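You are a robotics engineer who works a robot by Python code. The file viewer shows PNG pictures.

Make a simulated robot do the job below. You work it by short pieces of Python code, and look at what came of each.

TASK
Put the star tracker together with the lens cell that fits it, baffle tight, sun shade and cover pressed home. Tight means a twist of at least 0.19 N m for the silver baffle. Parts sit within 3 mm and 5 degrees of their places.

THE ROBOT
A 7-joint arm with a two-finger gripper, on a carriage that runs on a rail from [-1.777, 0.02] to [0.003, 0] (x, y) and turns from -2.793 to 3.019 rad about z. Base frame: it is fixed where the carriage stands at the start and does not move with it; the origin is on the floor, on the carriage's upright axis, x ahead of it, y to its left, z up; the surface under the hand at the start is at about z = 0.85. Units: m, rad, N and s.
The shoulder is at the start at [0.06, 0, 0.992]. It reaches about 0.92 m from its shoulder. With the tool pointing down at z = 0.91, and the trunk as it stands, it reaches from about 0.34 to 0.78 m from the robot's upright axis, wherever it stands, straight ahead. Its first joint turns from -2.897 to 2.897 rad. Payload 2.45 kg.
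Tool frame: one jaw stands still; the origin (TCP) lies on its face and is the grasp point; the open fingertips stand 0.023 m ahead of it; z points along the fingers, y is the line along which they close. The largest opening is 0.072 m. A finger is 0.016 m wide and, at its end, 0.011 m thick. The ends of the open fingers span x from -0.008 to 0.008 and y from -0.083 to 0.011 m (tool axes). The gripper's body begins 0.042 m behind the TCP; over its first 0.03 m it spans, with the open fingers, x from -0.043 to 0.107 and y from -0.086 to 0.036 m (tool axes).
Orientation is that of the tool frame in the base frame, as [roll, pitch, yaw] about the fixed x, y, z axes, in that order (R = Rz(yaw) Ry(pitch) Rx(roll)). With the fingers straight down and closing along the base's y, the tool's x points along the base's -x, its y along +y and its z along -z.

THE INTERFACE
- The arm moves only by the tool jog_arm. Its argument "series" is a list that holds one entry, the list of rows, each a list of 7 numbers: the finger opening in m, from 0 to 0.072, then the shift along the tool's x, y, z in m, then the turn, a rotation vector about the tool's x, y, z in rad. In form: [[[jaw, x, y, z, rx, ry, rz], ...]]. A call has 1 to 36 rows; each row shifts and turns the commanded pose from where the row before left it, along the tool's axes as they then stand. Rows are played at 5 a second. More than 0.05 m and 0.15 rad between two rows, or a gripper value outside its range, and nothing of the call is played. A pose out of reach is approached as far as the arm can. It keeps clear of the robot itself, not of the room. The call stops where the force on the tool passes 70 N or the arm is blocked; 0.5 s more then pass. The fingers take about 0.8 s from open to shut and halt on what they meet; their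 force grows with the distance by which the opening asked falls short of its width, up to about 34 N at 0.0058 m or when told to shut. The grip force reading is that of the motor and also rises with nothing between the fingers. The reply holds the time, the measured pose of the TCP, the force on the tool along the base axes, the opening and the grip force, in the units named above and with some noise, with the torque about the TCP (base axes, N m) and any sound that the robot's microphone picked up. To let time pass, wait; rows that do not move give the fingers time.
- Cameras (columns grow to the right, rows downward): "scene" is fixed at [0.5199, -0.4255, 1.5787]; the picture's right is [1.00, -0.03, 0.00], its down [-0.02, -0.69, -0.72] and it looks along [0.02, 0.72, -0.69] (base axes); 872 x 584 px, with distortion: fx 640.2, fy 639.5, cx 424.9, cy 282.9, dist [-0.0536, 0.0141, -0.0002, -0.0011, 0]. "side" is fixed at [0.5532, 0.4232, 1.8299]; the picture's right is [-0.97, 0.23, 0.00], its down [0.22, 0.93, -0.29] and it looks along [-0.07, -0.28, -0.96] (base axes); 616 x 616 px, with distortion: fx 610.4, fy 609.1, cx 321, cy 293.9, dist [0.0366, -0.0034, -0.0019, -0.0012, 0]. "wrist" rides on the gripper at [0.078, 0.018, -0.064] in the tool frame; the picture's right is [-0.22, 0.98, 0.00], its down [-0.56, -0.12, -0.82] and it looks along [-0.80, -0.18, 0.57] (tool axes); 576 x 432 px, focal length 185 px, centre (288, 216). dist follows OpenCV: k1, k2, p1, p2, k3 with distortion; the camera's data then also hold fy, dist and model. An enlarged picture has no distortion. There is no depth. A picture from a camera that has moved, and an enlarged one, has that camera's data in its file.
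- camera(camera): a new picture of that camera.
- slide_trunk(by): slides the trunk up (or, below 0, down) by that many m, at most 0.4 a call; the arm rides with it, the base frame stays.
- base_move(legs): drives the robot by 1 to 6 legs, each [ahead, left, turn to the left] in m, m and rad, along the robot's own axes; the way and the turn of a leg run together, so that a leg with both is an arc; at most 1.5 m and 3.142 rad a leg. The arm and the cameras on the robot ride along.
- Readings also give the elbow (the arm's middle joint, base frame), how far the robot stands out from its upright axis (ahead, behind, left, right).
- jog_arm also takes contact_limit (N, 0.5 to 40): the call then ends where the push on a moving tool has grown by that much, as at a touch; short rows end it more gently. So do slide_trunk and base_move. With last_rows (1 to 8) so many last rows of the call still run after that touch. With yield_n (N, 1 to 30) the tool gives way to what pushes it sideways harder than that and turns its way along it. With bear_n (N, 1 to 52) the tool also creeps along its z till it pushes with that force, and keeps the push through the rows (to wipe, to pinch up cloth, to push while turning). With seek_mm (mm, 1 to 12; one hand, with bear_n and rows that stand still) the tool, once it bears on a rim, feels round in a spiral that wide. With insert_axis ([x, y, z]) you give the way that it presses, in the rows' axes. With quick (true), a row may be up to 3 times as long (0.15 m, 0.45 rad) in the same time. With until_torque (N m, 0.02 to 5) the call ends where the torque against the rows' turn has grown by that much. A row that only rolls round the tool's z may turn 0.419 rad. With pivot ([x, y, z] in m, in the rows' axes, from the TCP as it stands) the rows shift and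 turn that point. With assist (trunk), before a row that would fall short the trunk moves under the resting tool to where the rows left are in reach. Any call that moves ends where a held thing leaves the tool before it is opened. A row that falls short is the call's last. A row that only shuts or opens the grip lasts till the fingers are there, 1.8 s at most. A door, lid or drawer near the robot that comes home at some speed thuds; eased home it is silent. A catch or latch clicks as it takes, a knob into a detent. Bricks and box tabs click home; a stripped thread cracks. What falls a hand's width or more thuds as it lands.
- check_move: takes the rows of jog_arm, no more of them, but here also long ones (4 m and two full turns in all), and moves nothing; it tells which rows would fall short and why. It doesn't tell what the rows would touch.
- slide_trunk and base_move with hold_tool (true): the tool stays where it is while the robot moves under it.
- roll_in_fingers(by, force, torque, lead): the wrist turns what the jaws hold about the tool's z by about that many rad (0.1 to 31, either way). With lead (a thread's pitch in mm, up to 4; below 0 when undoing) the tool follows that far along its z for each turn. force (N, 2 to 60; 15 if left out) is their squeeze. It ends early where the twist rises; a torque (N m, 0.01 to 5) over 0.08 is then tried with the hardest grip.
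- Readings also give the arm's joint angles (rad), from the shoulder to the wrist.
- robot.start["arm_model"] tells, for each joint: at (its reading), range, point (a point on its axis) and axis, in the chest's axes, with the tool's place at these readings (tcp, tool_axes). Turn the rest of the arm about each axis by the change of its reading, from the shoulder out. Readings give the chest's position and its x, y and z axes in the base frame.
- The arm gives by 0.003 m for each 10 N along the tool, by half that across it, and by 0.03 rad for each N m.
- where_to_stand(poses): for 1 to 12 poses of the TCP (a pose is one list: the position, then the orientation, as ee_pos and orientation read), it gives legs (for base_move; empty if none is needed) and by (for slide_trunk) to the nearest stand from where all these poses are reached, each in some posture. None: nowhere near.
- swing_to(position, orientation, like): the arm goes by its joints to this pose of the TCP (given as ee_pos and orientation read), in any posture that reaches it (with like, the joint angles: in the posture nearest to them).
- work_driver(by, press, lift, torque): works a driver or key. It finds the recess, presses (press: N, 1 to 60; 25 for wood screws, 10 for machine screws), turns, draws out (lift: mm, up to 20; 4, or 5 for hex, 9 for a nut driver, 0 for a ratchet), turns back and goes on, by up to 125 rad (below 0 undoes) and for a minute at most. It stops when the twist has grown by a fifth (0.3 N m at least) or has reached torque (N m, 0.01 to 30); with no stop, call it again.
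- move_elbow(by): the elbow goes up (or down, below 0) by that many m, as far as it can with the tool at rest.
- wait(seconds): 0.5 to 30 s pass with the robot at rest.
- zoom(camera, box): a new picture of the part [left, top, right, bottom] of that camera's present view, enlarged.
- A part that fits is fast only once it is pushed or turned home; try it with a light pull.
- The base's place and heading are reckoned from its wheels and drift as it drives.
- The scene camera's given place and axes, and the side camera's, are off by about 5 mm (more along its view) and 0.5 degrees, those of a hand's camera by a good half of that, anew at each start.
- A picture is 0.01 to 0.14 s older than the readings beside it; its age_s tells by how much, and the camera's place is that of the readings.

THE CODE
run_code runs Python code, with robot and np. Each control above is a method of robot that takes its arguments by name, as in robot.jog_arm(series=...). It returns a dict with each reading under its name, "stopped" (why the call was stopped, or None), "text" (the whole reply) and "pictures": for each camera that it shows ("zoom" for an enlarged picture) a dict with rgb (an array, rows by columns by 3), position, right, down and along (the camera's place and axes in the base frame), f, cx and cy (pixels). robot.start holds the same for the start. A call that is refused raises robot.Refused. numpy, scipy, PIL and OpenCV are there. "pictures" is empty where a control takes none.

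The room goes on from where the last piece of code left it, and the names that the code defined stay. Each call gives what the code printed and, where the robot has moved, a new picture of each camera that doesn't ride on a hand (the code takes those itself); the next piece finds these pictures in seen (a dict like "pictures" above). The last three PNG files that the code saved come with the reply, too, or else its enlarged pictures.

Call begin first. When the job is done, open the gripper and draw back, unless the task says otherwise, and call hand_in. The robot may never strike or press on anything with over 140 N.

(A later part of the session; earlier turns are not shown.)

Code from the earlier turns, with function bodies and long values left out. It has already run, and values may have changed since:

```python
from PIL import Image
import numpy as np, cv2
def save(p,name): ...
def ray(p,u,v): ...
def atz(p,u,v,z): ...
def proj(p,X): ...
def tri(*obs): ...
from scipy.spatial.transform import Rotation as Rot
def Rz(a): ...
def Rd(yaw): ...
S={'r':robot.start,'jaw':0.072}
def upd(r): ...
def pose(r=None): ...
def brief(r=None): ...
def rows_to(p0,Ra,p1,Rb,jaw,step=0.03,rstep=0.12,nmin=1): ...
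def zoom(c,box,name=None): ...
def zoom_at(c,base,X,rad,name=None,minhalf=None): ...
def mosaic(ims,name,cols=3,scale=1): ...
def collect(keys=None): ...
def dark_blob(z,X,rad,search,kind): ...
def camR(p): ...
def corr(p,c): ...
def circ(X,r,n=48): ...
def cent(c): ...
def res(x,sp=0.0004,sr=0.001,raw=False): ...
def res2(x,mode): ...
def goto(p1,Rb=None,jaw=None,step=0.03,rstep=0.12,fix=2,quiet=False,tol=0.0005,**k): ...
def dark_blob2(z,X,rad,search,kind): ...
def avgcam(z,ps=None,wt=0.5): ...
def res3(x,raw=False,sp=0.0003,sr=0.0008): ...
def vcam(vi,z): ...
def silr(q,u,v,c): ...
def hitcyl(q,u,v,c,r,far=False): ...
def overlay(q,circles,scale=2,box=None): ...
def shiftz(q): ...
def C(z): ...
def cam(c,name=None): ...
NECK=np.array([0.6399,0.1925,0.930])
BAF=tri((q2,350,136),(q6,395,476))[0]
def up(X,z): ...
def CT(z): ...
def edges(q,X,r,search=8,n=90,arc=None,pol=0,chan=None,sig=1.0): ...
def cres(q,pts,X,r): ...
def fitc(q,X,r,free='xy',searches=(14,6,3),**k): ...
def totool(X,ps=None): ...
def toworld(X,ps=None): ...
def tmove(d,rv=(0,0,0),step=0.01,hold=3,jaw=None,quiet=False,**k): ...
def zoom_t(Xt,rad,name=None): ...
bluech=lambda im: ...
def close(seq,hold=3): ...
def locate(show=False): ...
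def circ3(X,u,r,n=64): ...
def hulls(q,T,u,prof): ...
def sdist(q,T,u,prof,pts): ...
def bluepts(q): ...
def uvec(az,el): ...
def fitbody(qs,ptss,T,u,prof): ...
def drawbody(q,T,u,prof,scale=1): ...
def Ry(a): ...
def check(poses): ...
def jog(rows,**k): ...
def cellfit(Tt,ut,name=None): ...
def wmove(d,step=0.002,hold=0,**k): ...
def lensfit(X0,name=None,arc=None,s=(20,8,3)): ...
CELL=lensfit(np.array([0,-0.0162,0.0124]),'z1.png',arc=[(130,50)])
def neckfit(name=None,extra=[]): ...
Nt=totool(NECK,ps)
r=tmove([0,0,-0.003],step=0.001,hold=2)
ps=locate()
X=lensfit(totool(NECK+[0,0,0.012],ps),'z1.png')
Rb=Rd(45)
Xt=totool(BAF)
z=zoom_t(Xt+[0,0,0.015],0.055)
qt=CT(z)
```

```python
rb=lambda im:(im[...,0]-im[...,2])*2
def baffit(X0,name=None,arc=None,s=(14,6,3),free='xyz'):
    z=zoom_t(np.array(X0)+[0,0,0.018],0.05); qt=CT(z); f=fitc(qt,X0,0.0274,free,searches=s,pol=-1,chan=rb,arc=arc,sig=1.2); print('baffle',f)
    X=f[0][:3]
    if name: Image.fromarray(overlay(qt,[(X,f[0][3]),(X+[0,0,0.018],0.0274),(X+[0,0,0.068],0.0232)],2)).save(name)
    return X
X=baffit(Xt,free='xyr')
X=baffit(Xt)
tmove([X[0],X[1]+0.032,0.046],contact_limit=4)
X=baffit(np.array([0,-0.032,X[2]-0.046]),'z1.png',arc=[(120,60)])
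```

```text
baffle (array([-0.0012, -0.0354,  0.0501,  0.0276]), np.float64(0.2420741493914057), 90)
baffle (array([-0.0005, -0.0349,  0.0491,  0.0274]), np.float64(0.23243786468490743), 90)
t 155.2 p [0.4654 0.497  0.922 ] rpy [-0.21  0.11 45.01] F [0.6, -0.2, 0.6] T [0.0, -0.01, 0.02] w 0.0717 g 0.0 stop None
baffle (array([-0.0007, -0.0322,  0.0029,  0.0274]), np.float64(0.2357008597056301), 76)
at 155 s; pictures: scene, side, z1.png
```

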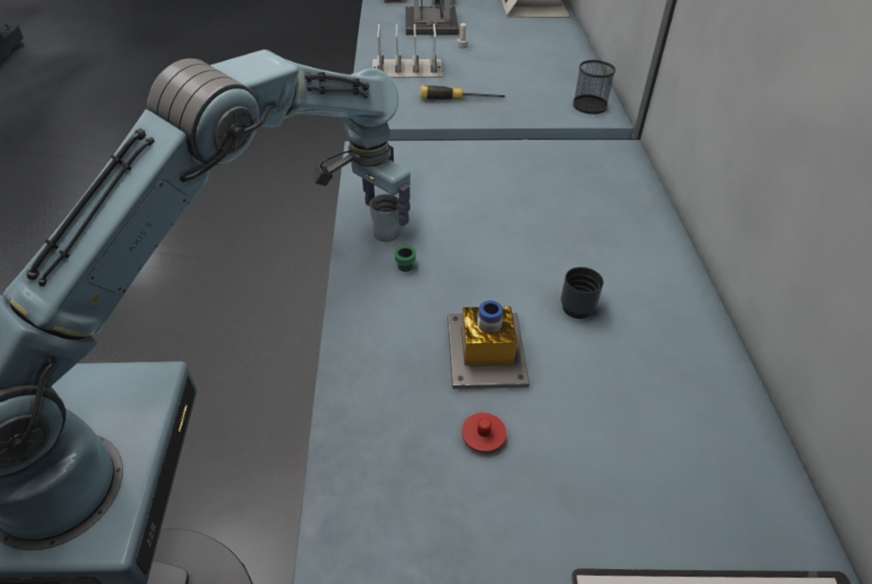

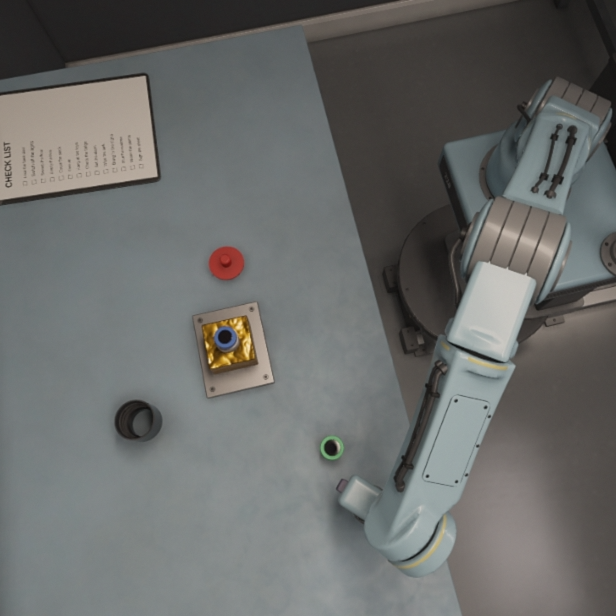

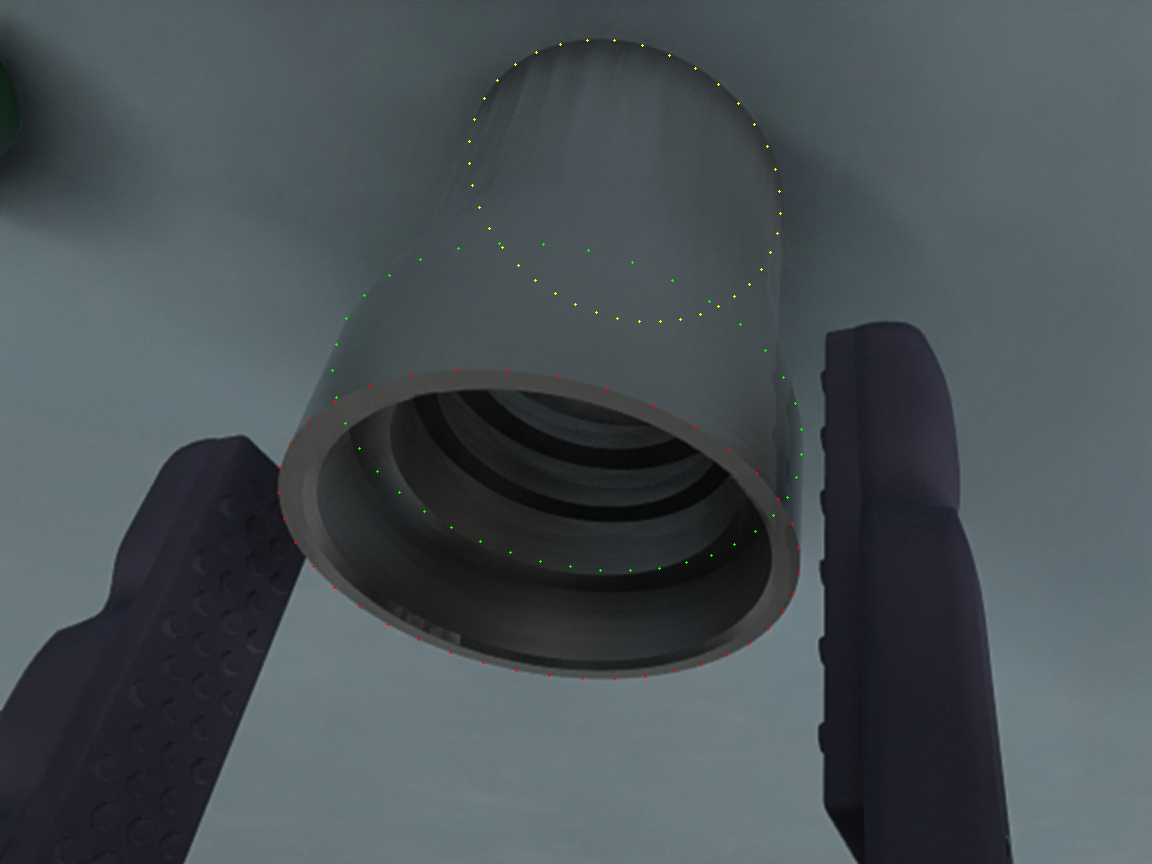

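```python
tmove([X[0],X[1]+0.0279,0.001])
X=baffit(np.array([0,-0.0279,0.002]),arc=[(130,50)])
close([0.066,0.062,0.058,0.054,0.050,0.0])
X=baffit(np.array([0,-0.0272,0.002]),arc=[(130,50)])
tmove([0,0,-0.012],step=0.004)
BT=baffit(X,'z1.png',arc=[(130,50)])
```

```text
t 156.1 p [0.469  0.4951 0.9189] rpy [-0.21  0.11 45.01] F [0.1, -1.1, 0.3] T [-0.01, 0.02, 0.01] w 0.0717 g 0.0 stop None
baffle (array([-0.0001, -0.0285,  0.0007,  0.0274]), np.float64(0.23199846350500508), 70)
t 158.5 p [0.47   0.4943 0.9192] rpy [ 0.15  0.4  44.9 ] F [0.2, -0.6, 0.0] T [0.0, 0.02, 0.01] w 0.0538 g 33.2 stop None
baffle (array([ 0.0005, -0.0268,  0.0002,  0.0274]), np.float64(0.5027180614468543), 68)
t 159.8 p [0.471  0.496  0.9323] rpy [ 0.15  0.4  44.9 ] F [0.8, -0.1, -1.4] T [0.03, 0.04, -0.01] w 0.0538 g 33.5 stop None
baffle (array([ 0.0006, -0.0268,  0.0001,  0.0274]), np.float64(0.27721848424611595), 69)
at 160 s; pictures: scene, side, z1.png
```

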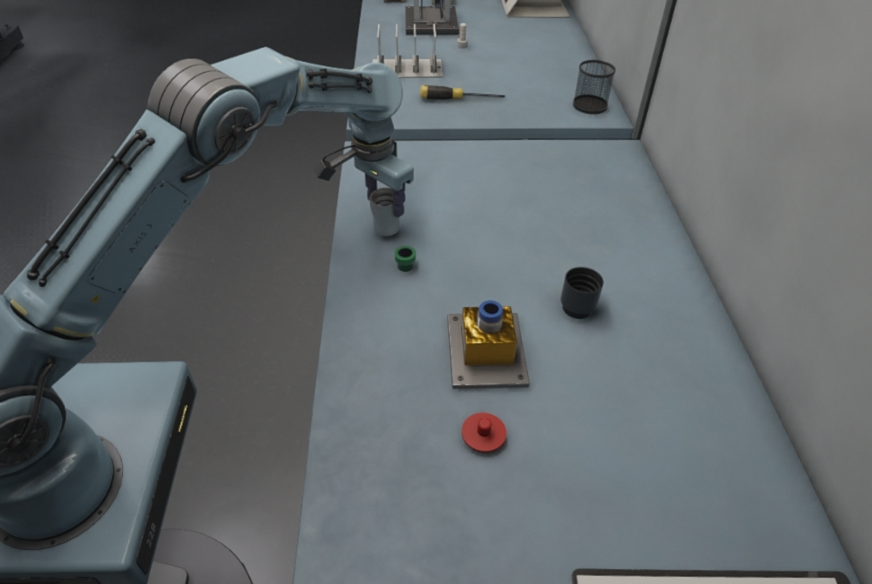

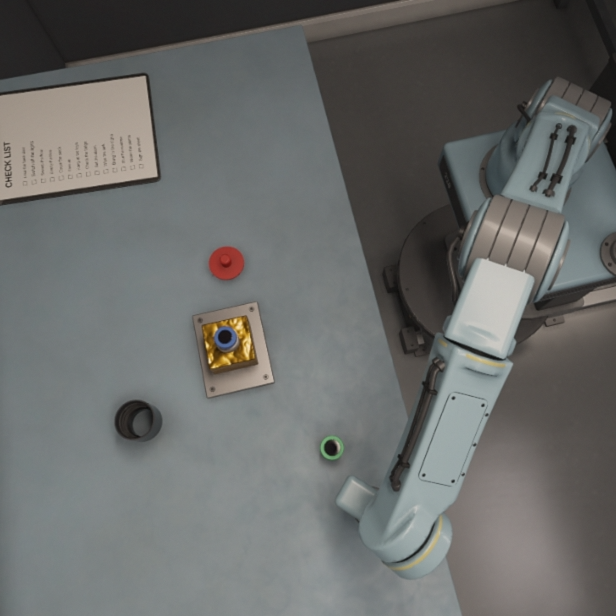

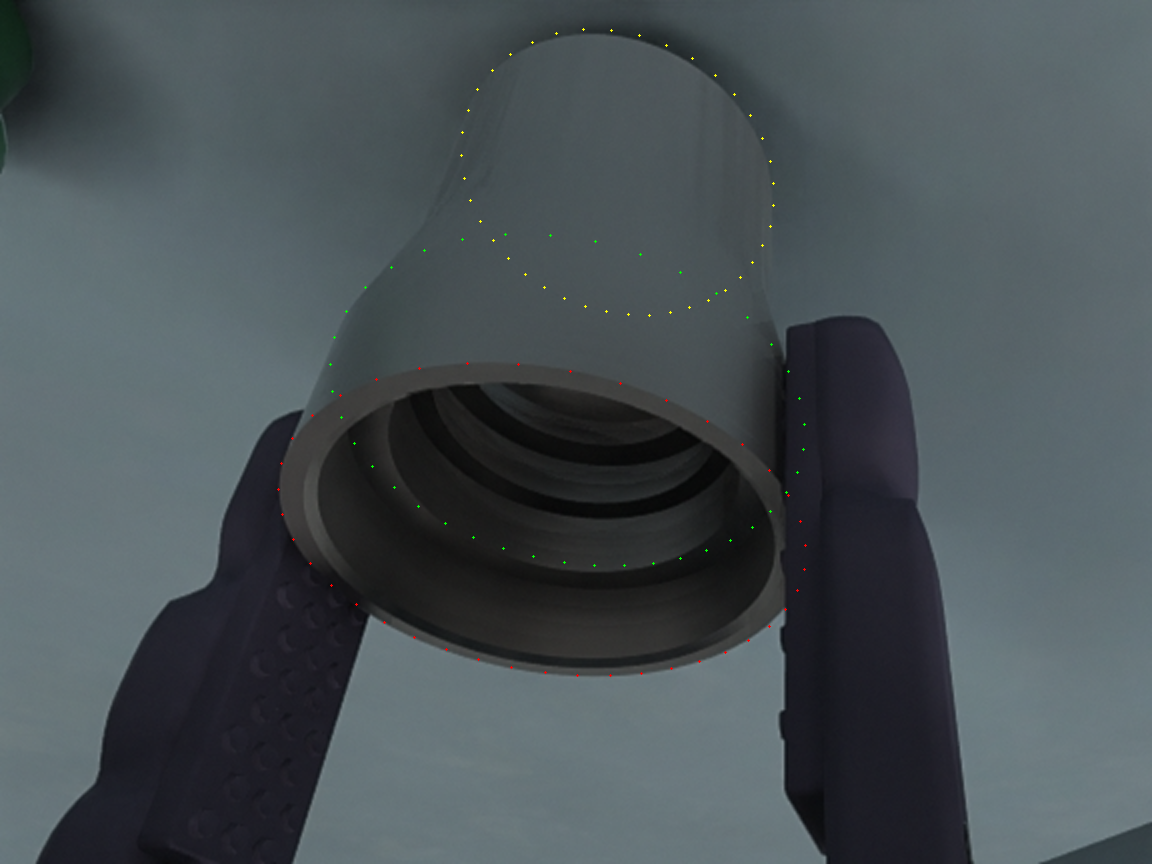

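```python
z=zoom_t(BT+[0,0,0.05],0.04); qt=CT(z); fb=fitc(qt,BT+[0,0,0.068],0.0232,'xy',arc=[(290,60)],searches=(6,3),pol=-1); print(fb)
BB=fb[0][:3]; BU=(BB-BT)/np.linalg.norm(BB-BT); print('axis in tool',BU, pose()[1].T@[0,0,-1])
def place(Xw,Xt,R): return np.array(Xw)-R@np.array(Xt)
goto(place([0.60,0.45,0.867],BB,Rd(70)),Rd(70),step=0.008,rstep=0.06,fix=0)
goto(place([0.63,0.32,0.870],BB,Rd(135)),Rd(135),step=0.008,rstep=0.08,fix=0); print(S['r']['joint angles'])
X=baffit(BT,arc=[(130,50)],s=(6,3))
goto(place([0.635,0.30,0.955],BB,Rd(135)),Rd(135),step=0.008,fix=0)
goto(place([0.640,0.1923,0.952],BB,Rd(135)),Rd(135),step=0.008,fix=1); print(S['r']['text'])
ps=locate(); print('bottom',toworld(BB,ps),'axis',ps[1]@BU)
w=cam('wrist','w.png')
Nt=totool(NECK,ps); z=zoom_t(Nt-[0,0,0.02],0.05); qt=CT(z)
Image.fromarray(overlay(qt,[(Nt,0.018),(BB,0.0232)],2)).save('z1.png')
```

```text
(array([ 0.0001, -0.0273,  0.0681,  0.0232]), np.float64(0.2611871092506576), 23)
axis in tool [-0.0071 -0.0085  0.9999] [-0.007  -0.0026  1.    ]
t 163.3 p [0.5718 0.4603 0.937 ] rpy [-0.21 -0.06 69.82] F [-1.2, 0.3, -1.7] T [-0.01, 0.03, 0.03] w 0.0538 g 33.2 stop None
t 168.2 p [0.612  0.3007 0.9367] rpy [ -0.21  -0.11 135.02] F [0.1, 0.6, -0.8] T [-0.08, 0.02, 0.03] w 0.0538 g 33.3 stop None
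[-0.25, 0.878, 0.482, 1.243, -0.773, 1.311, -1.965]
baffle (array([ 0.0003, -0.027 ,  0.0003,  0.0274]), np.float64(0.24982274214882838), 64)
t 171.3 p [0.6186 0.2809 1.0234] rpy [  0.26   0.23 135.19] F [-1.0, 0.1, -0.5] T [0.01, 0.06, 0.03] w 0.0538 g 33.4 stop None
t 175.7 p [0.618  0.1736 1.0216] rpy [ -0.09  -0.17 135.08] F [-0.6, 1.2, -1.2] T [-0.02, -0.01, -0.01] w 0.0538 g 33.3 stop None
clock: 175.7
ee_pos: [0.618, 0.1736, 1.0216]
orientation: [-3.14, 0.003, -0.784]
contact_force: [-0.6, 1.2, -1.2]
mean force: [-0.15, -0.13, -1.09]
torque: [-0.02, -0.01, -0.01]
gripper_width: 0.0538
grasp_force: 33.3
joint angles: [-0.002, 0.689, 0.522, 1.344, -0.749, 1.417, -2.215]
elbow: [0.3458, 0.02, 1.2867]
joints allow a turn about the tool's z of: [6.283, -0.873]
trunk travel left (down, up): [-0.479, 0.111]
robot x, y, heading: [0.0019, 0.0012, 0.002]
stands out: [0.69, 1.989, 0.244, 0.218]
chest position: [-0.0008, -0.0014, 0.9953]
chest axes: [[1.0, 0.0, -0.0001], [0.0, 1.0, 0.0], [0.0001, 0.0, 1.0]]
locate ['s1', 's4'] d mm [ 0.787  -0.4716 -0.953 ] mrad [-0.7192 -0.5484 -0.0014] rms 0.059832971729747685
bottom [0.6381 0.1926 0.9526] axis [ 0.0005  0.0136 -0.9999]
at 176 s; pictures: scene, side, w.png, z1.png
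```

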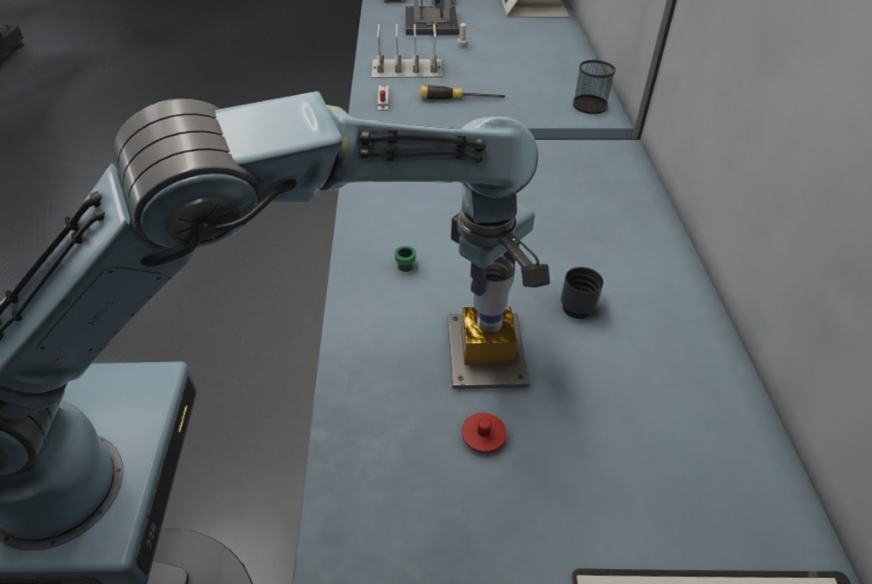

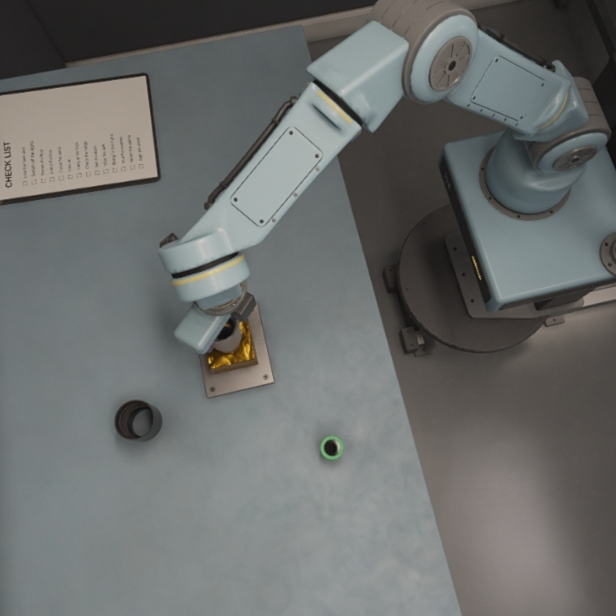

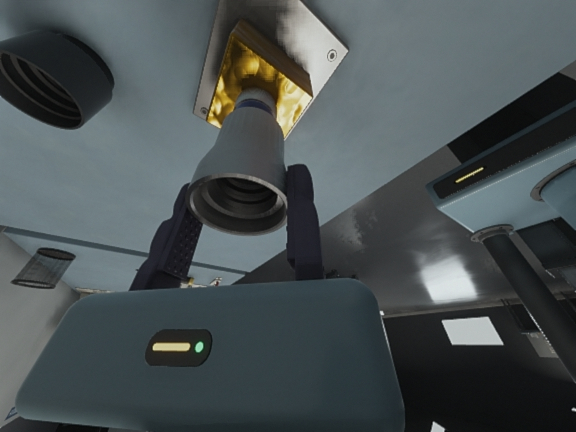

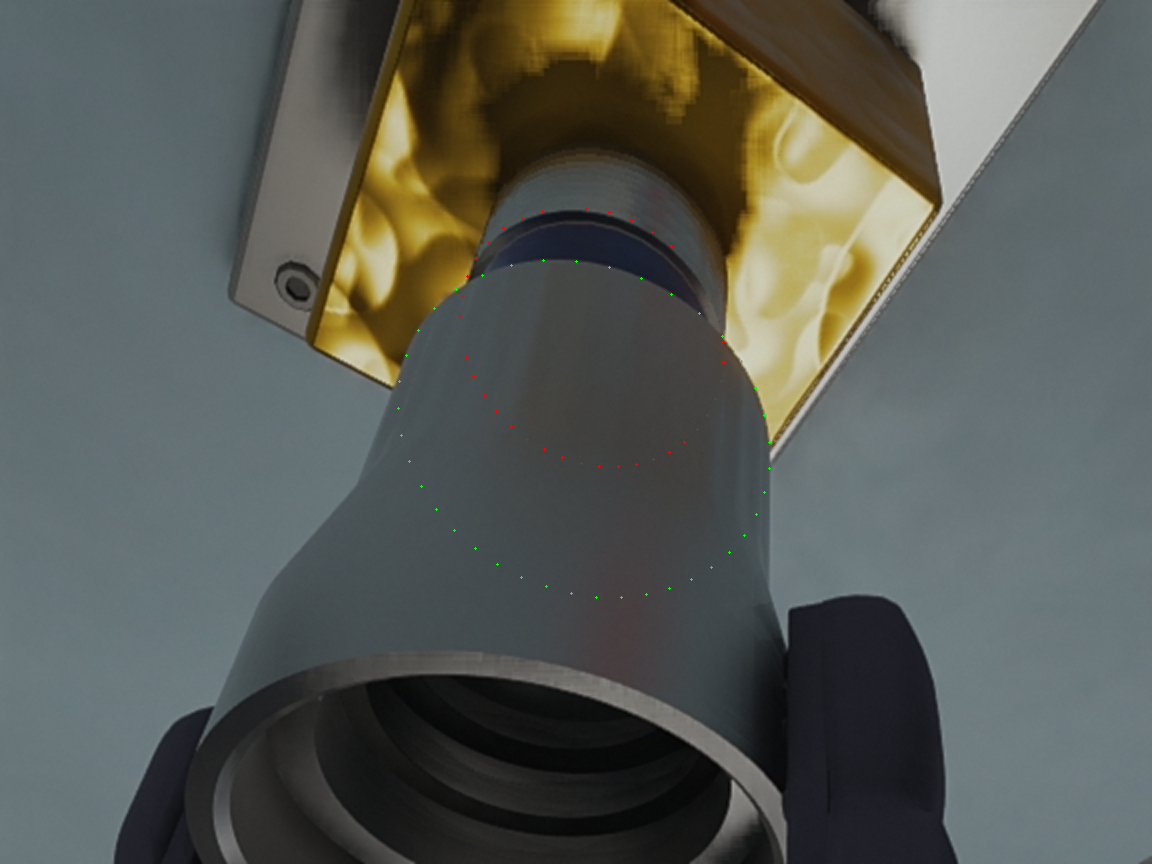

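```python
NECK=np.array([0.6399,0.1922,0.930])
BU=np.array([-0.005,-0.004,1.0]); BU/=np.linalg.norm(BU); BT=BB-0.068*BU
def align(Bt,Ut,target,ps=None,step=0.003,**k):
    ps=ps or locate(); p,R=ps
    dn=R.T@np.array([0,0,-1.]); rv=np.cross(Ut,dn)
    d=R.T@(np.array(target)-p)-Rot.from_rotvec(rv).apply(Bt)
    print('at',toworld(Bt,ps),'axis',R@Ut,'move',d,rv)
    return tmove(d,rv=rv,step=step,**k)
align(BB,BU,up(NECK,0.946),ps)
ps=locate(); print('bottom',toworld(BB,ps),'axis',ps[1]@BU)
za=zoom('scene',[417,245,563,343]); qa=C(za)
Image.fromarray(overlay(qa,[(NECK,0.018),(toworld(BB,ps),0.0232),(toworld(BT,ps),0.0274)],2,[250,0,650,583])).save('z2.png')
Nt=totool(NECK,ps); z=zoom_t(Nt-[0,0,0.01],0.035); qt=CT(z)
Image.fromarray(overlay(qt,[(Nt,0.018),(BB,0.0232)],2)).save('z1.png')
```

```text
at [0.6381 0.1926 0.9526] axis [-0.0012  0.0089 -1.    ] move [ 0.0011 -0.0013  0.0064] [-0.0055  0.0071  0.    ]
t 177.0 p [0.6215 0.172  1.0131] rpy [  0.38   0.06 135.02] F [0.0, 0.2, -1.4] T [-0.05, 0.04, 0.04] w 0.0538 g 33.2 stop None
locate ['s1', 's4'] d mm [-0.6776  0.4144  0.2113] mrad [0.6428 0.4426 1.0706] rms 0.048012784119755486
bottom [0.6399 0.1914 0.945 ] axis [-0.0051  0.0016 -1.    ]
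at 177 s; pictures: scene, side, z2.png, z1.png
```

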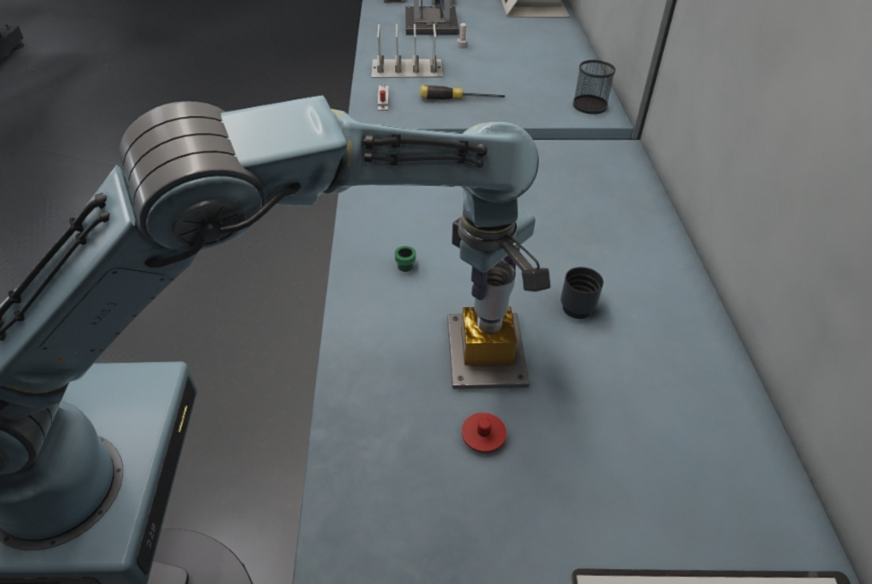

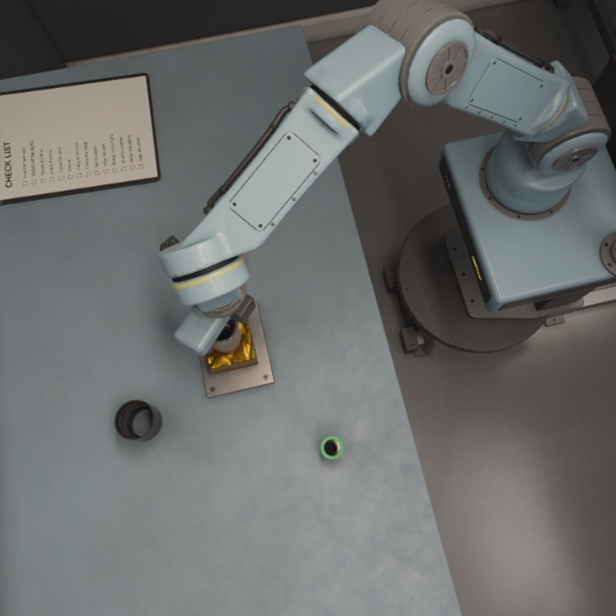

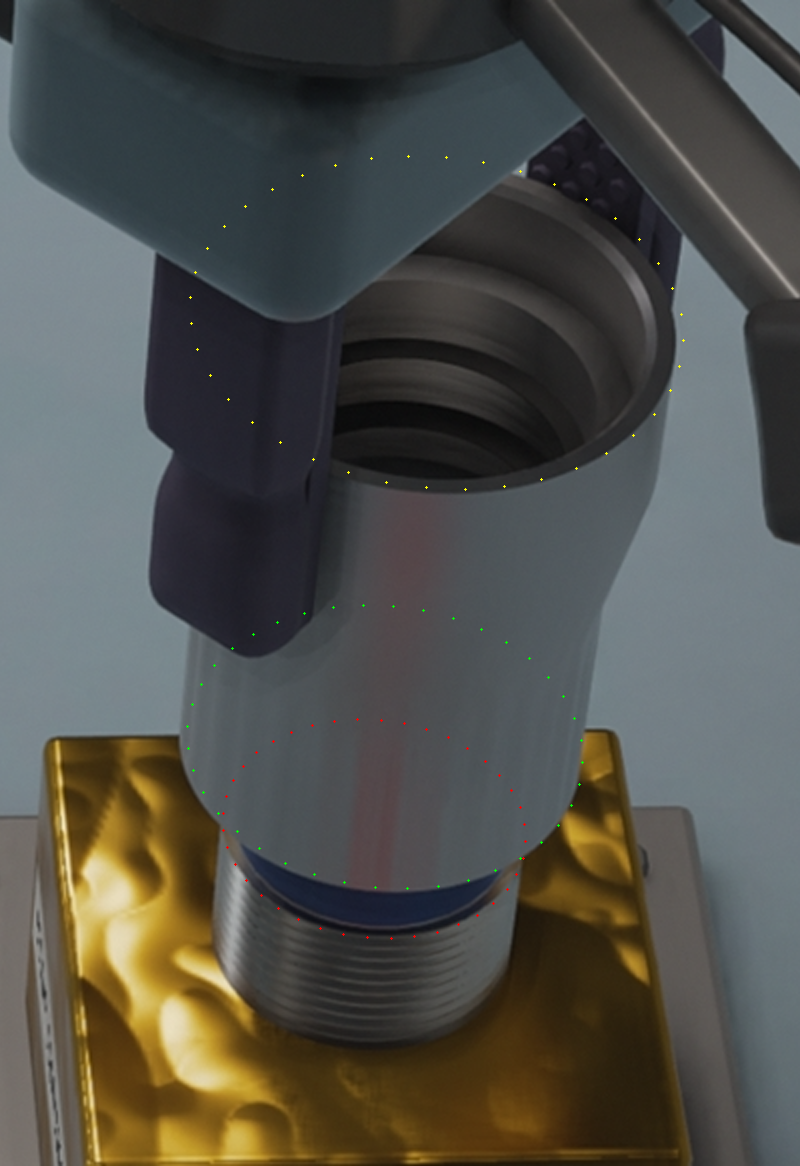

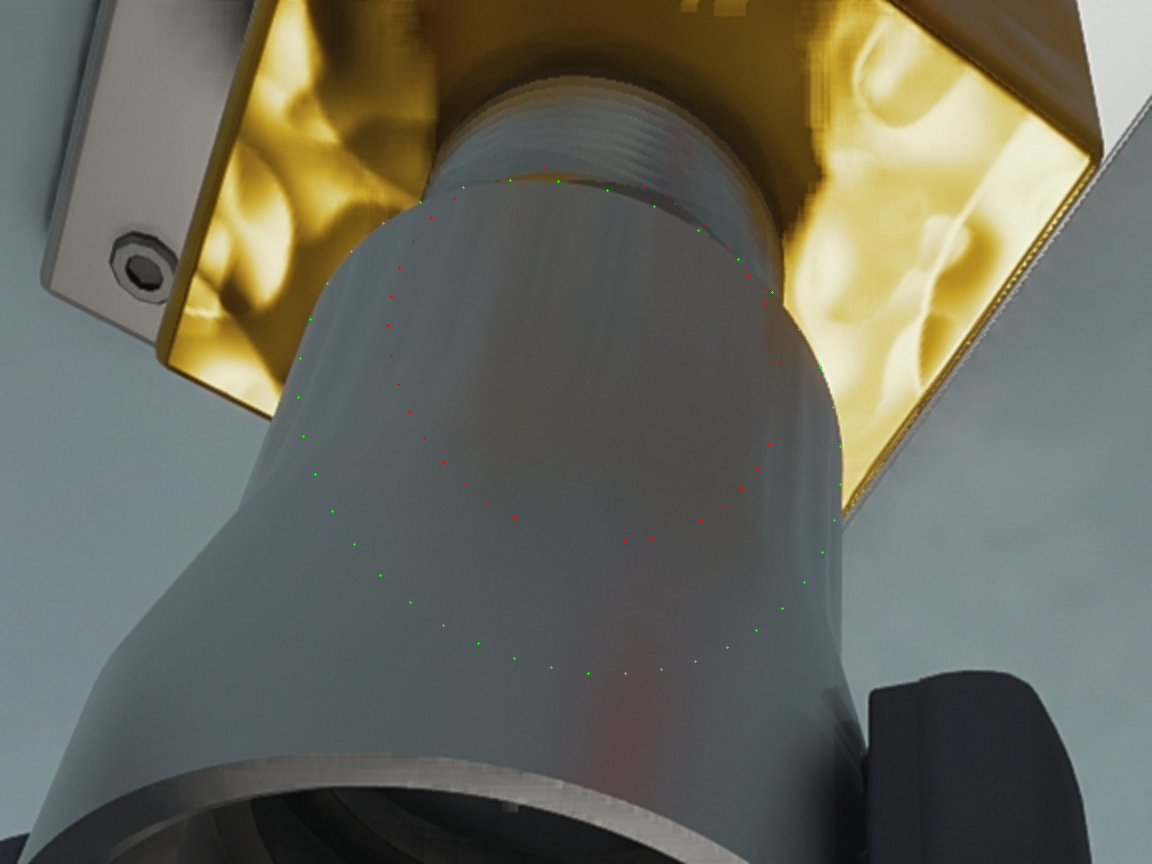

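```python
wmove([0,0.0006,-0.011],step=0.0015,hold=2,contact_limit=4)
ps=locate(); print('bottom',toworld(BB,ps),'axis',ps[1]@BU)
if not S['r']['stopped']:
    d=up(NECK,0)-up(toworld(BB,ps),0)
    wmove([d[0]*0.7,d[1]*0.7,-0.001],step=0.001,hold=1,contact_limit=4)
    r=wmove([0,0,-0.022],step=0.0008,hold=2,contact_limit=4); print(r['text'][-250:])
    ps=locate(); print('bottom',toworld(BB,ps),'axis',ps[1]@BU)
za=zoom('scene',[417,245,563,343],'z1.png')
```

```text
t 179.2 p [0.62   0.1739 1.0037] rpy [  0.38   0.06 135.02] F [1.1, 0.6, -1.6] T [-0.03, 0.02, -0.03] w 0.0538 g 32.8 stop None
locate ['s1', 's4'] d mm [-0.1406 -0.7514 -0.6397] mrad [-0.5466  0.0582  1.3138] rms 0.06470753795949019
bottom [0.6389 0.192  0.9347] axis [-0.0047  0.0004 -1.    ]
t 180.0 p [0.6208 0.1738 1.0024] rpy [  0.38   0.06 135.02] F [0.2, -0.6, -1.1] T [-0.01, 0.02, 0.01] w 0.0538 g 33.4 stop None
t 183.1 p [0.6214 0.1739 0.9941] rpy [  0.38   0.06 135.14] F [-1.3, 0.6, -1.8] T [-0.04, 0.07, 0.03] w 0.0538 g 33.2 stop stopped in row 13: the force on the tool changed by as much as was asked; the commanded pose now lies on the row's line, as far along as the tool got
on: [-0.001, -0.0014, 0.9953]
chest axes: [[1.0, 0.0, 0.0001], [0.0, 1.0, 0.0], [-0.0001, 0.0, 1.0]]
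stopped in row 13: the force on the tool changed by as much as was asked; the commanded pose now lies on the row's line, as far along as the tool got
locate ['s1', 's4'] d mm [-0.4108 -0.7914 -0.6667] mrad [-0.8341  0.4948  0.3479] rms 0.03902068888325349
bottom [0.64   0.192  0.9251] axis [-0.0052  0.0001 -1.    ]
at 183 s; pictures: scene, side, z1.png
```

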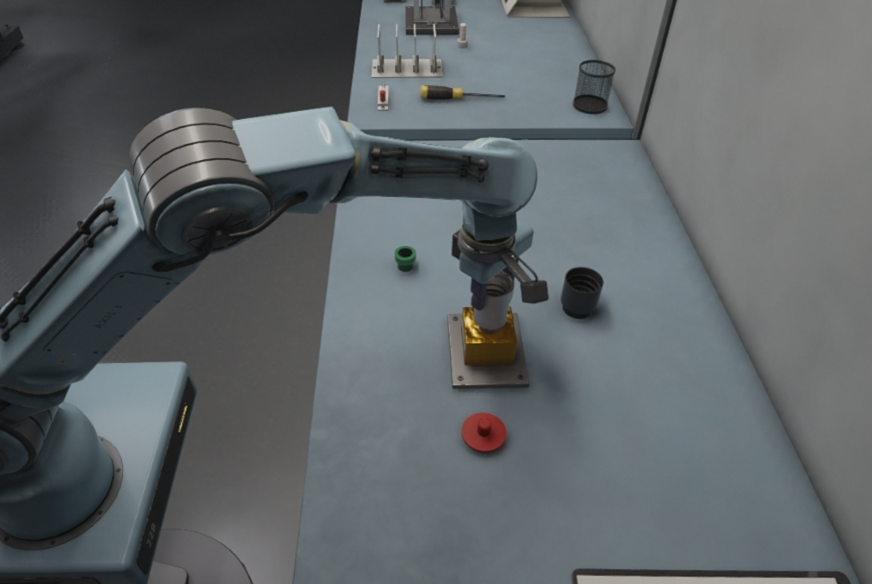

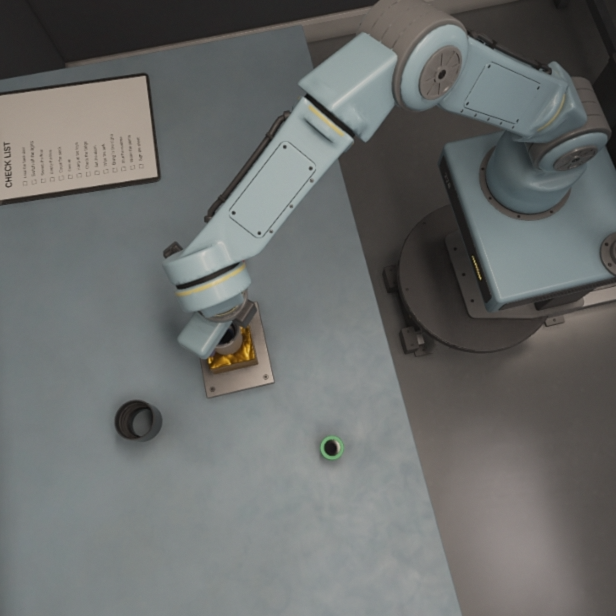

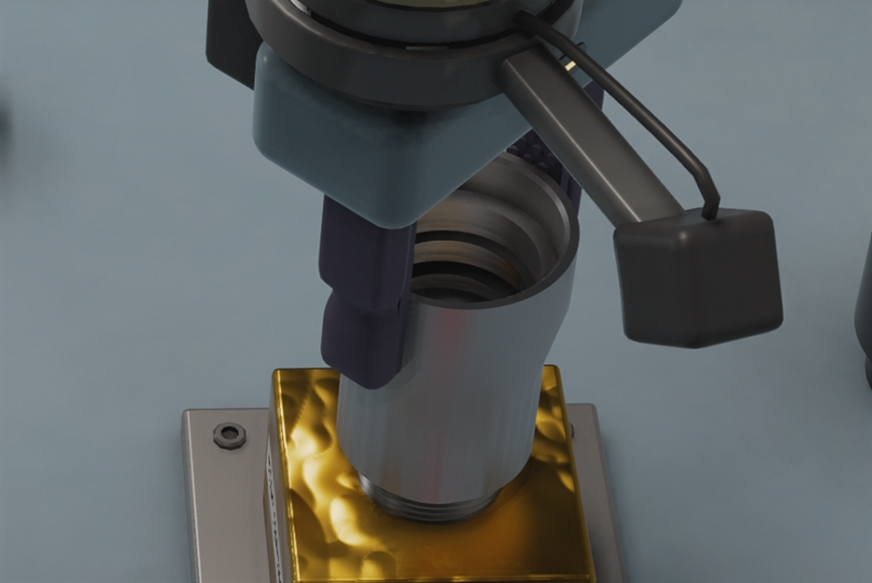

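```python
BU=np.array([-0.002,-0.002,1.0]); BU/=np.linalg.norm(BU); BT=BB-0.068*BU
PIV=BB-0.01*BU
def wrench(n=4,piv=None):
    piv=PIV if piv is None else piv
    Fs=[];Ts=[]
    for i in range(n):
        r=upd(robot.wait(seconds=0.5)); Fs.append(r.get('mean force',r['contact_force'])); Ts.append(r['torque'])
    F=np.mean(Fs,0);Tq=np.mean(Ts,0); p,R=pose(); Tp=Tq-np.cross(R@piv,F)
    print('F',F.round(2),'T tcp',Tq.round(3),'T axis',Tp.round(3)); return F,Tp
def turn(ang,per=0.1,**k):
    n=int(np.ceil(abs(ang)/per)); rv=BU*ang/n
    r=jog([[S['jaw'],0,0,0,*rv.tolist()]]*n,pivot=PIV.tolist(),**k); brief(r)
    if 'heard' in r['text']: print([l for l in r['text'].split('\n') if 'heard' in l])
    print('bottom',toworld(BB)); return r
wrench(3)
r=turn(np.radians(45),0.08,bear_n=5,until_torque=0.2); print(r['text']); wrench(3)
if not r['stopped']:
    r=turn(np.radians(45),0.08,bear_n=5,until_torque=0.2); wrench(3)
ps=locate(); print('bottom',toworld(BB,ps),'axis',ps[1]@BU)
```

```text
F [-2.13  0.5  -1.22] T tcp [-0.04   0.08   0.027] T axis [-0.046 -0.067 -0.023]
t 187.1 p [0.6141 0.1935 0.9933] rpy [ 0.26  0.52 90.05] F [-4.7, -0.8, 3.1] T [-0.05, 0.01, 0.0] w 0.0538 g 32.8 stop None
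bottom [0.6411 0.1928 0.9251]
clock: 187.1
ee_pos: [0.6141, 0.1935, 0.9933]
orientation: [3.137, -0.009, -1.57]
contact_force: [-4.7, -0.8, 3.1]
torque: [-0.05, 0.01, 0.0]
gripper_width: 0.0538
grasp_force: 32.8
joint angles: [-0.133, 0.693, 0.349, 1.379, -0.621, 1.321, -1.424]
elbow: [0.3416, 0.0499, 1.2865]
joints allow a turn about the tool's z of: [6.283, -1.745]
trunk travel left (down, up): [-0.478, 0.112]
robot x, y, heading: [0.0019, 0.0012, 0.002]
stands out: [0.691, 1.989, 0.254, 0.219]
chest position: [-0.0014, -0.0015, 0.9953]
chest axes: [[1.0, 0.0, 0.0005], [0.0, 1.0, 0.0001], [-0.0005, -0.0001, 1.0]]
F [-3.96 -0.8   3.5 ] T tcp [-0.03   0.007  0.013] T axis [ 0.019 -0.129  0.037]
t 190.9 p [0.6199 0.212  0.9929] rpy [ 0.03  0.11 45.01] F [-2.8, 0.2, 2.2] T [0.01, 0.05, -0.03] w 0.0538 g 33.1 stop None
bottom [0.639  0.1925 0.9248]
F [-2.93  0.04  2.74] T tcp [-0.03   0.063 -0.007] T axis [ 0.021 -0.054  0.049]
locate ['s2', 's3', 's4'] d mm [ 0.6089 -0.4878 -0.2289] mrad [ 0.8929 -0.3239 -2.3104] rms 0.12270325217231327
bottom [0.6396 0.1921 0.9245] axis [ 0.0013 -0.0001 -1.    ]
at 192 s; pictures: scene, side, 354_zoom.png, 355_zoom.png, 356_zoom.png
```

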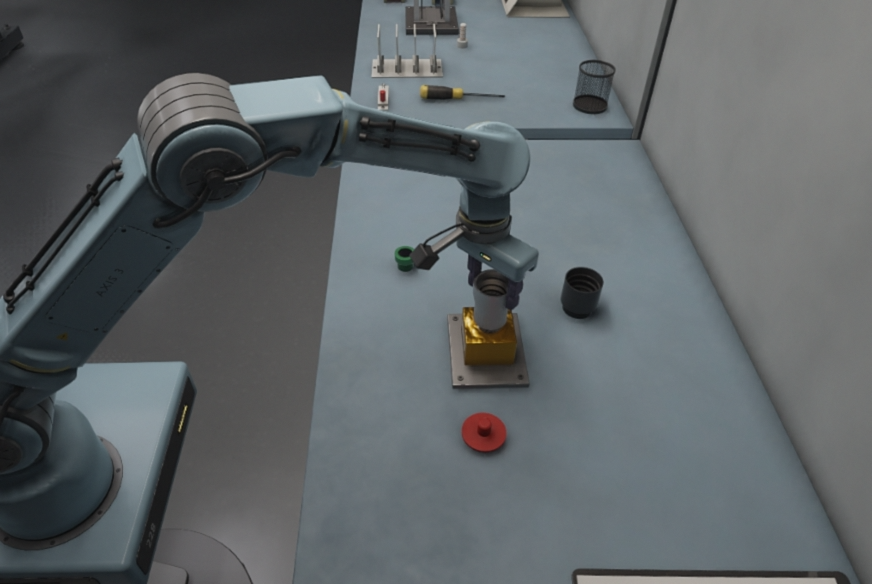

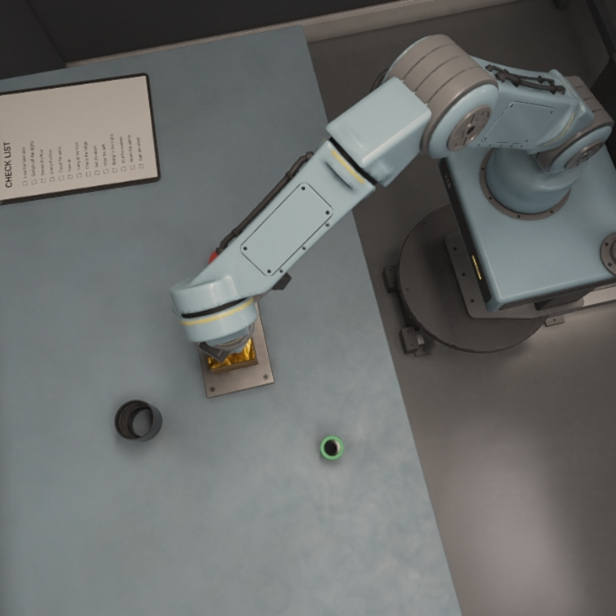

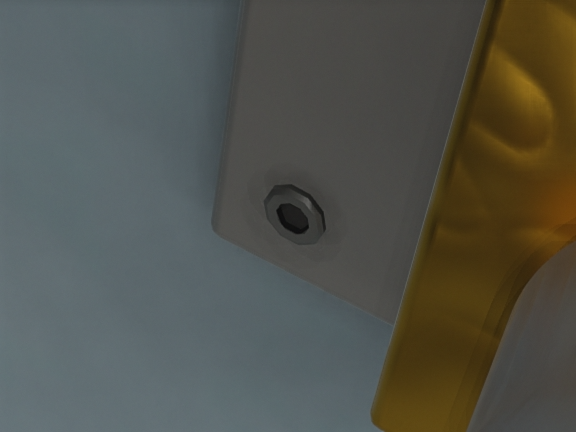

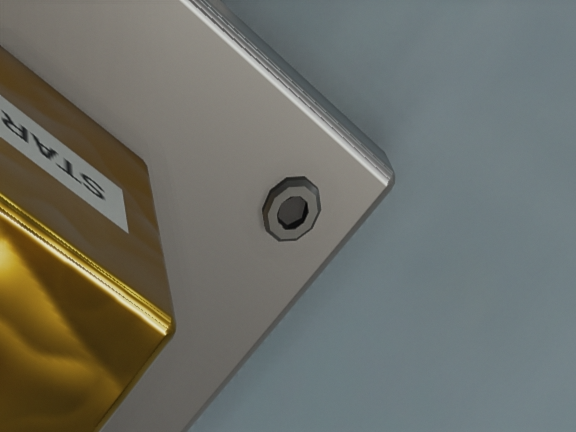

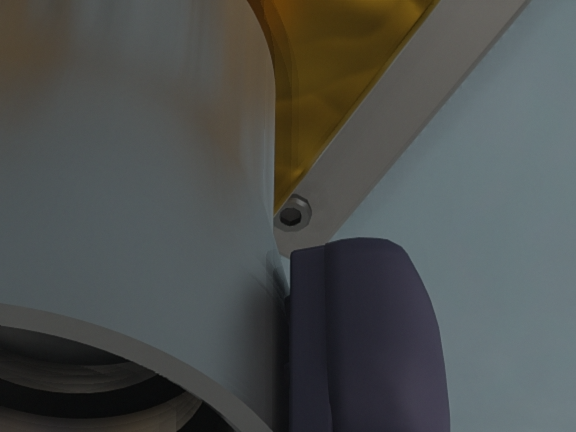

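```python
wmove([-0.0004,0,0],hold=1,quiet=True)
for i in range(5):
    r=turn(np.radians(45),0.07,bear_n=5,until_torque=0.15); F,Tp=wrench(3)
    print([l for l in r['text'].split('\n') if 'joint' in l])
    if r['stopped'] or Tp[2]>0.13: break
    if np.hypot(*F[:2])>2.5: wmove([F[0]*0.00012,F[1]*0.00012,0],hold=1,quiet=True)
ps=locate(); print('bottom',toworld(BB,ps),'axis',ps[1]@BU)
za=zoom('scene',[417,245,563,343],'z1.png')
```

```text
t 195.8 p [0.6408 0.22   0.9926] rpy [0.15 0.23 0.03] F [-2.8, 0.1, 2.8] T [-0.03, 0.02, -0.02] w 0.0538 g 33.1 stop None
bottom [0.6405 0.1928 0.9244]
F [-2.38 -0.11  3.18] T tcp [-0.04   0.057 -0.02 ] T axis [ 0.053 -0.083  0.045]
['joint angles: [-0.368, 0.759, -0.012, 1.208, -0.384, 1.393, -0.042]', "joints allow a turn about the tool's z of: [4.538, -3.316]"]
t 200.1 p [0.6593 0.212  0.9922] rpy [  0.15   0.17 -44.9 ] F [-0.9, 1.8, 2.8] T [-0.05, 0.07, -0.03] w 0.0538 g 33.1 stop None
bottom [0.6399 0.193  0.924 ]
F [-1.49  1.81  3.31] T tcp [-0.027  0.033 -0.043] T axis [-0.069 -0.117  0.02 ]
['joint angles: [-0.438, 0.808, -0.202, 1.124, -0.258, 1.45, 0.609]', "joints allow a turn about the tool's z of: [3.665, -4.014]"]
t 204.4 p [0.6673 0.193  0.9917] rpy [  0.03   0.   -90.05] F [-0.5, 0.8, 3.0] T [0.02, 0.1, 0.03] w 0.0538 g 32.6 stop None
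bottom [0.64   0.1931 0.9236]
F [-0.09  0.81  3.34] T tcp [-0.013  0.067  0.023] T axis [-0.061 -0.03   0.045]
['joint angles: [-0.501, 0.834, -0.401, 1.115, -0.12, 1.48, 1.265]', "joints allow a turn about the tool's z of: [2.967, -4.712]"]
t 208.8 p [0.6603 0.1727 0.9917] rpy [   0.09    0.06 -135.02] F [0.6, 1.0, 2.4] T [0.0, 0.09, -0.01] w 0.0538 g 33.1 stop None
bottom [0.6412 0.1921 0.9235]
F [0.12 0.81 3.6 ] T tcp [-0.027  0.083  0.02 ] T axis [-0.143  0.022  0.038]
['joint angles: [-0.586, 0.836, -0.611, 1.194, 0.038, 1.477, 1.918]', "joints allow a turn about the tool's z of: [2.269, -5.585]"]
t 213.1 p [0.6392 0.1659 0.9914] rpy [  0.09   0.06 180.  ] F [0.0, 0.3, 4.5] T [0.32, 0.02, 0.03] w 0.0538 g 32.8 stop None
bottom [0.6394 0.1931 0.9232]
F [ 0.93 -0.23  4.07] T tcp [0.273 0.03  0.007] T axis [0.176 0.085 0.032]
['joint angles: [-0.716, 0.852, -0.845, 1.304, 0.199, 1.491, 2.567]', "joints allow a turn about the tool's z of: [1.571, -6.283]"]
locate ['s1', 's2', 's4'] d mm [ 0.8463 -0.4472 -0.0163] mrad [-0.285  -1.0517 -1.545 ] rms 0.07514935139113378
bottom [0.6404 0.1927 0.9232] axis [ 0.0011  0.0001 -1.    ]
at 215 s; pictures: scene, side, z1.png
```

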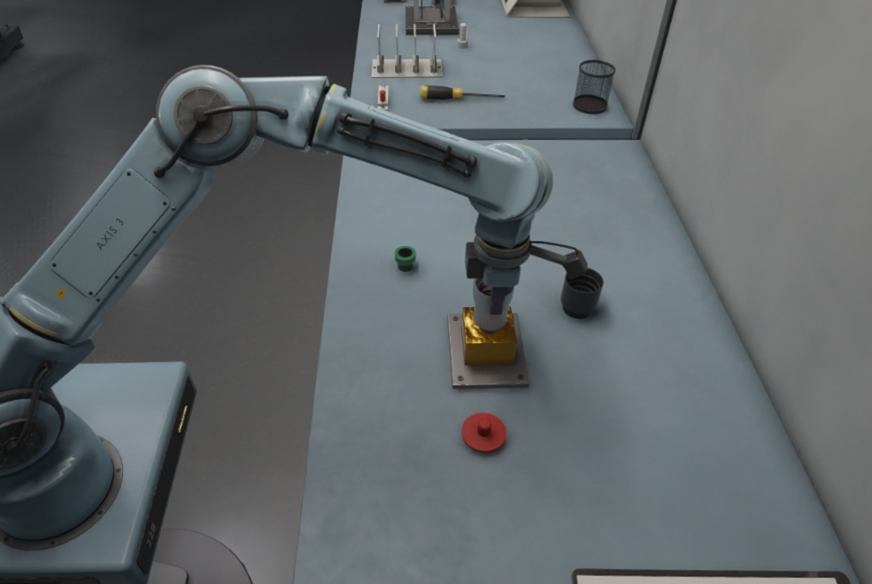

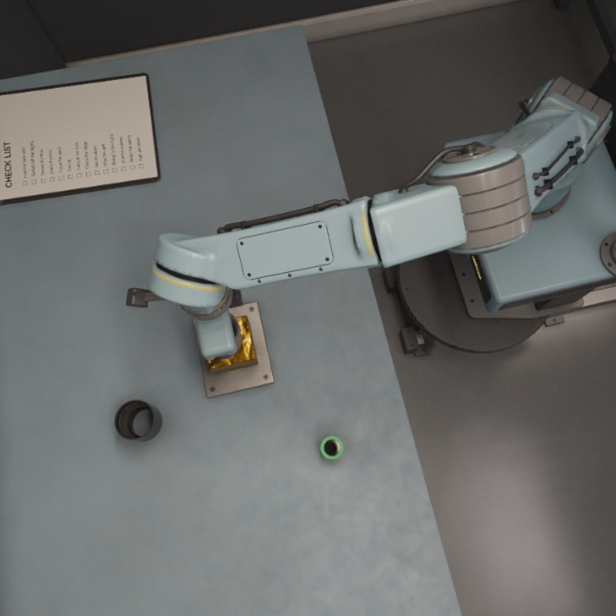

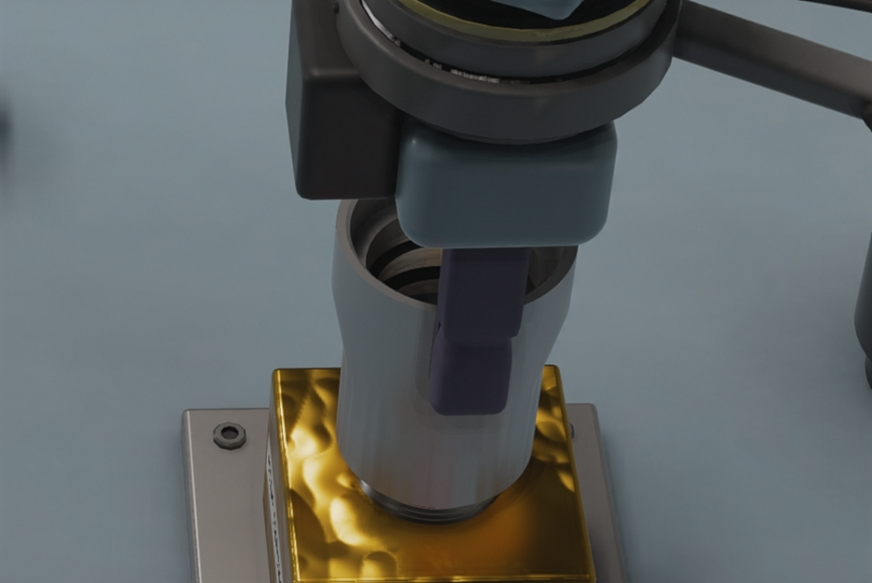

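```python
r=wmove([0,0,0.003],step=0.0006,hold=3); wrench(2); print('bottom',toworld(BB))
```

```text
t 216.3 p [0.6391 0.1658 0.9914] rpy [  0.09   0.17 179.71] F [4.7, 0.7, 0.3] T [-0.02, 0.03, -0.05] w 0.0538 g 33.4 stop None
F [3.52 0.48 0.48] T tcp [ 0.     0.015 -0.07 ] T axis [-0.041  0.22   0.026]
bottom [0.6395 0.193  0.9232]
at 217 s; pictures: scene, side
```

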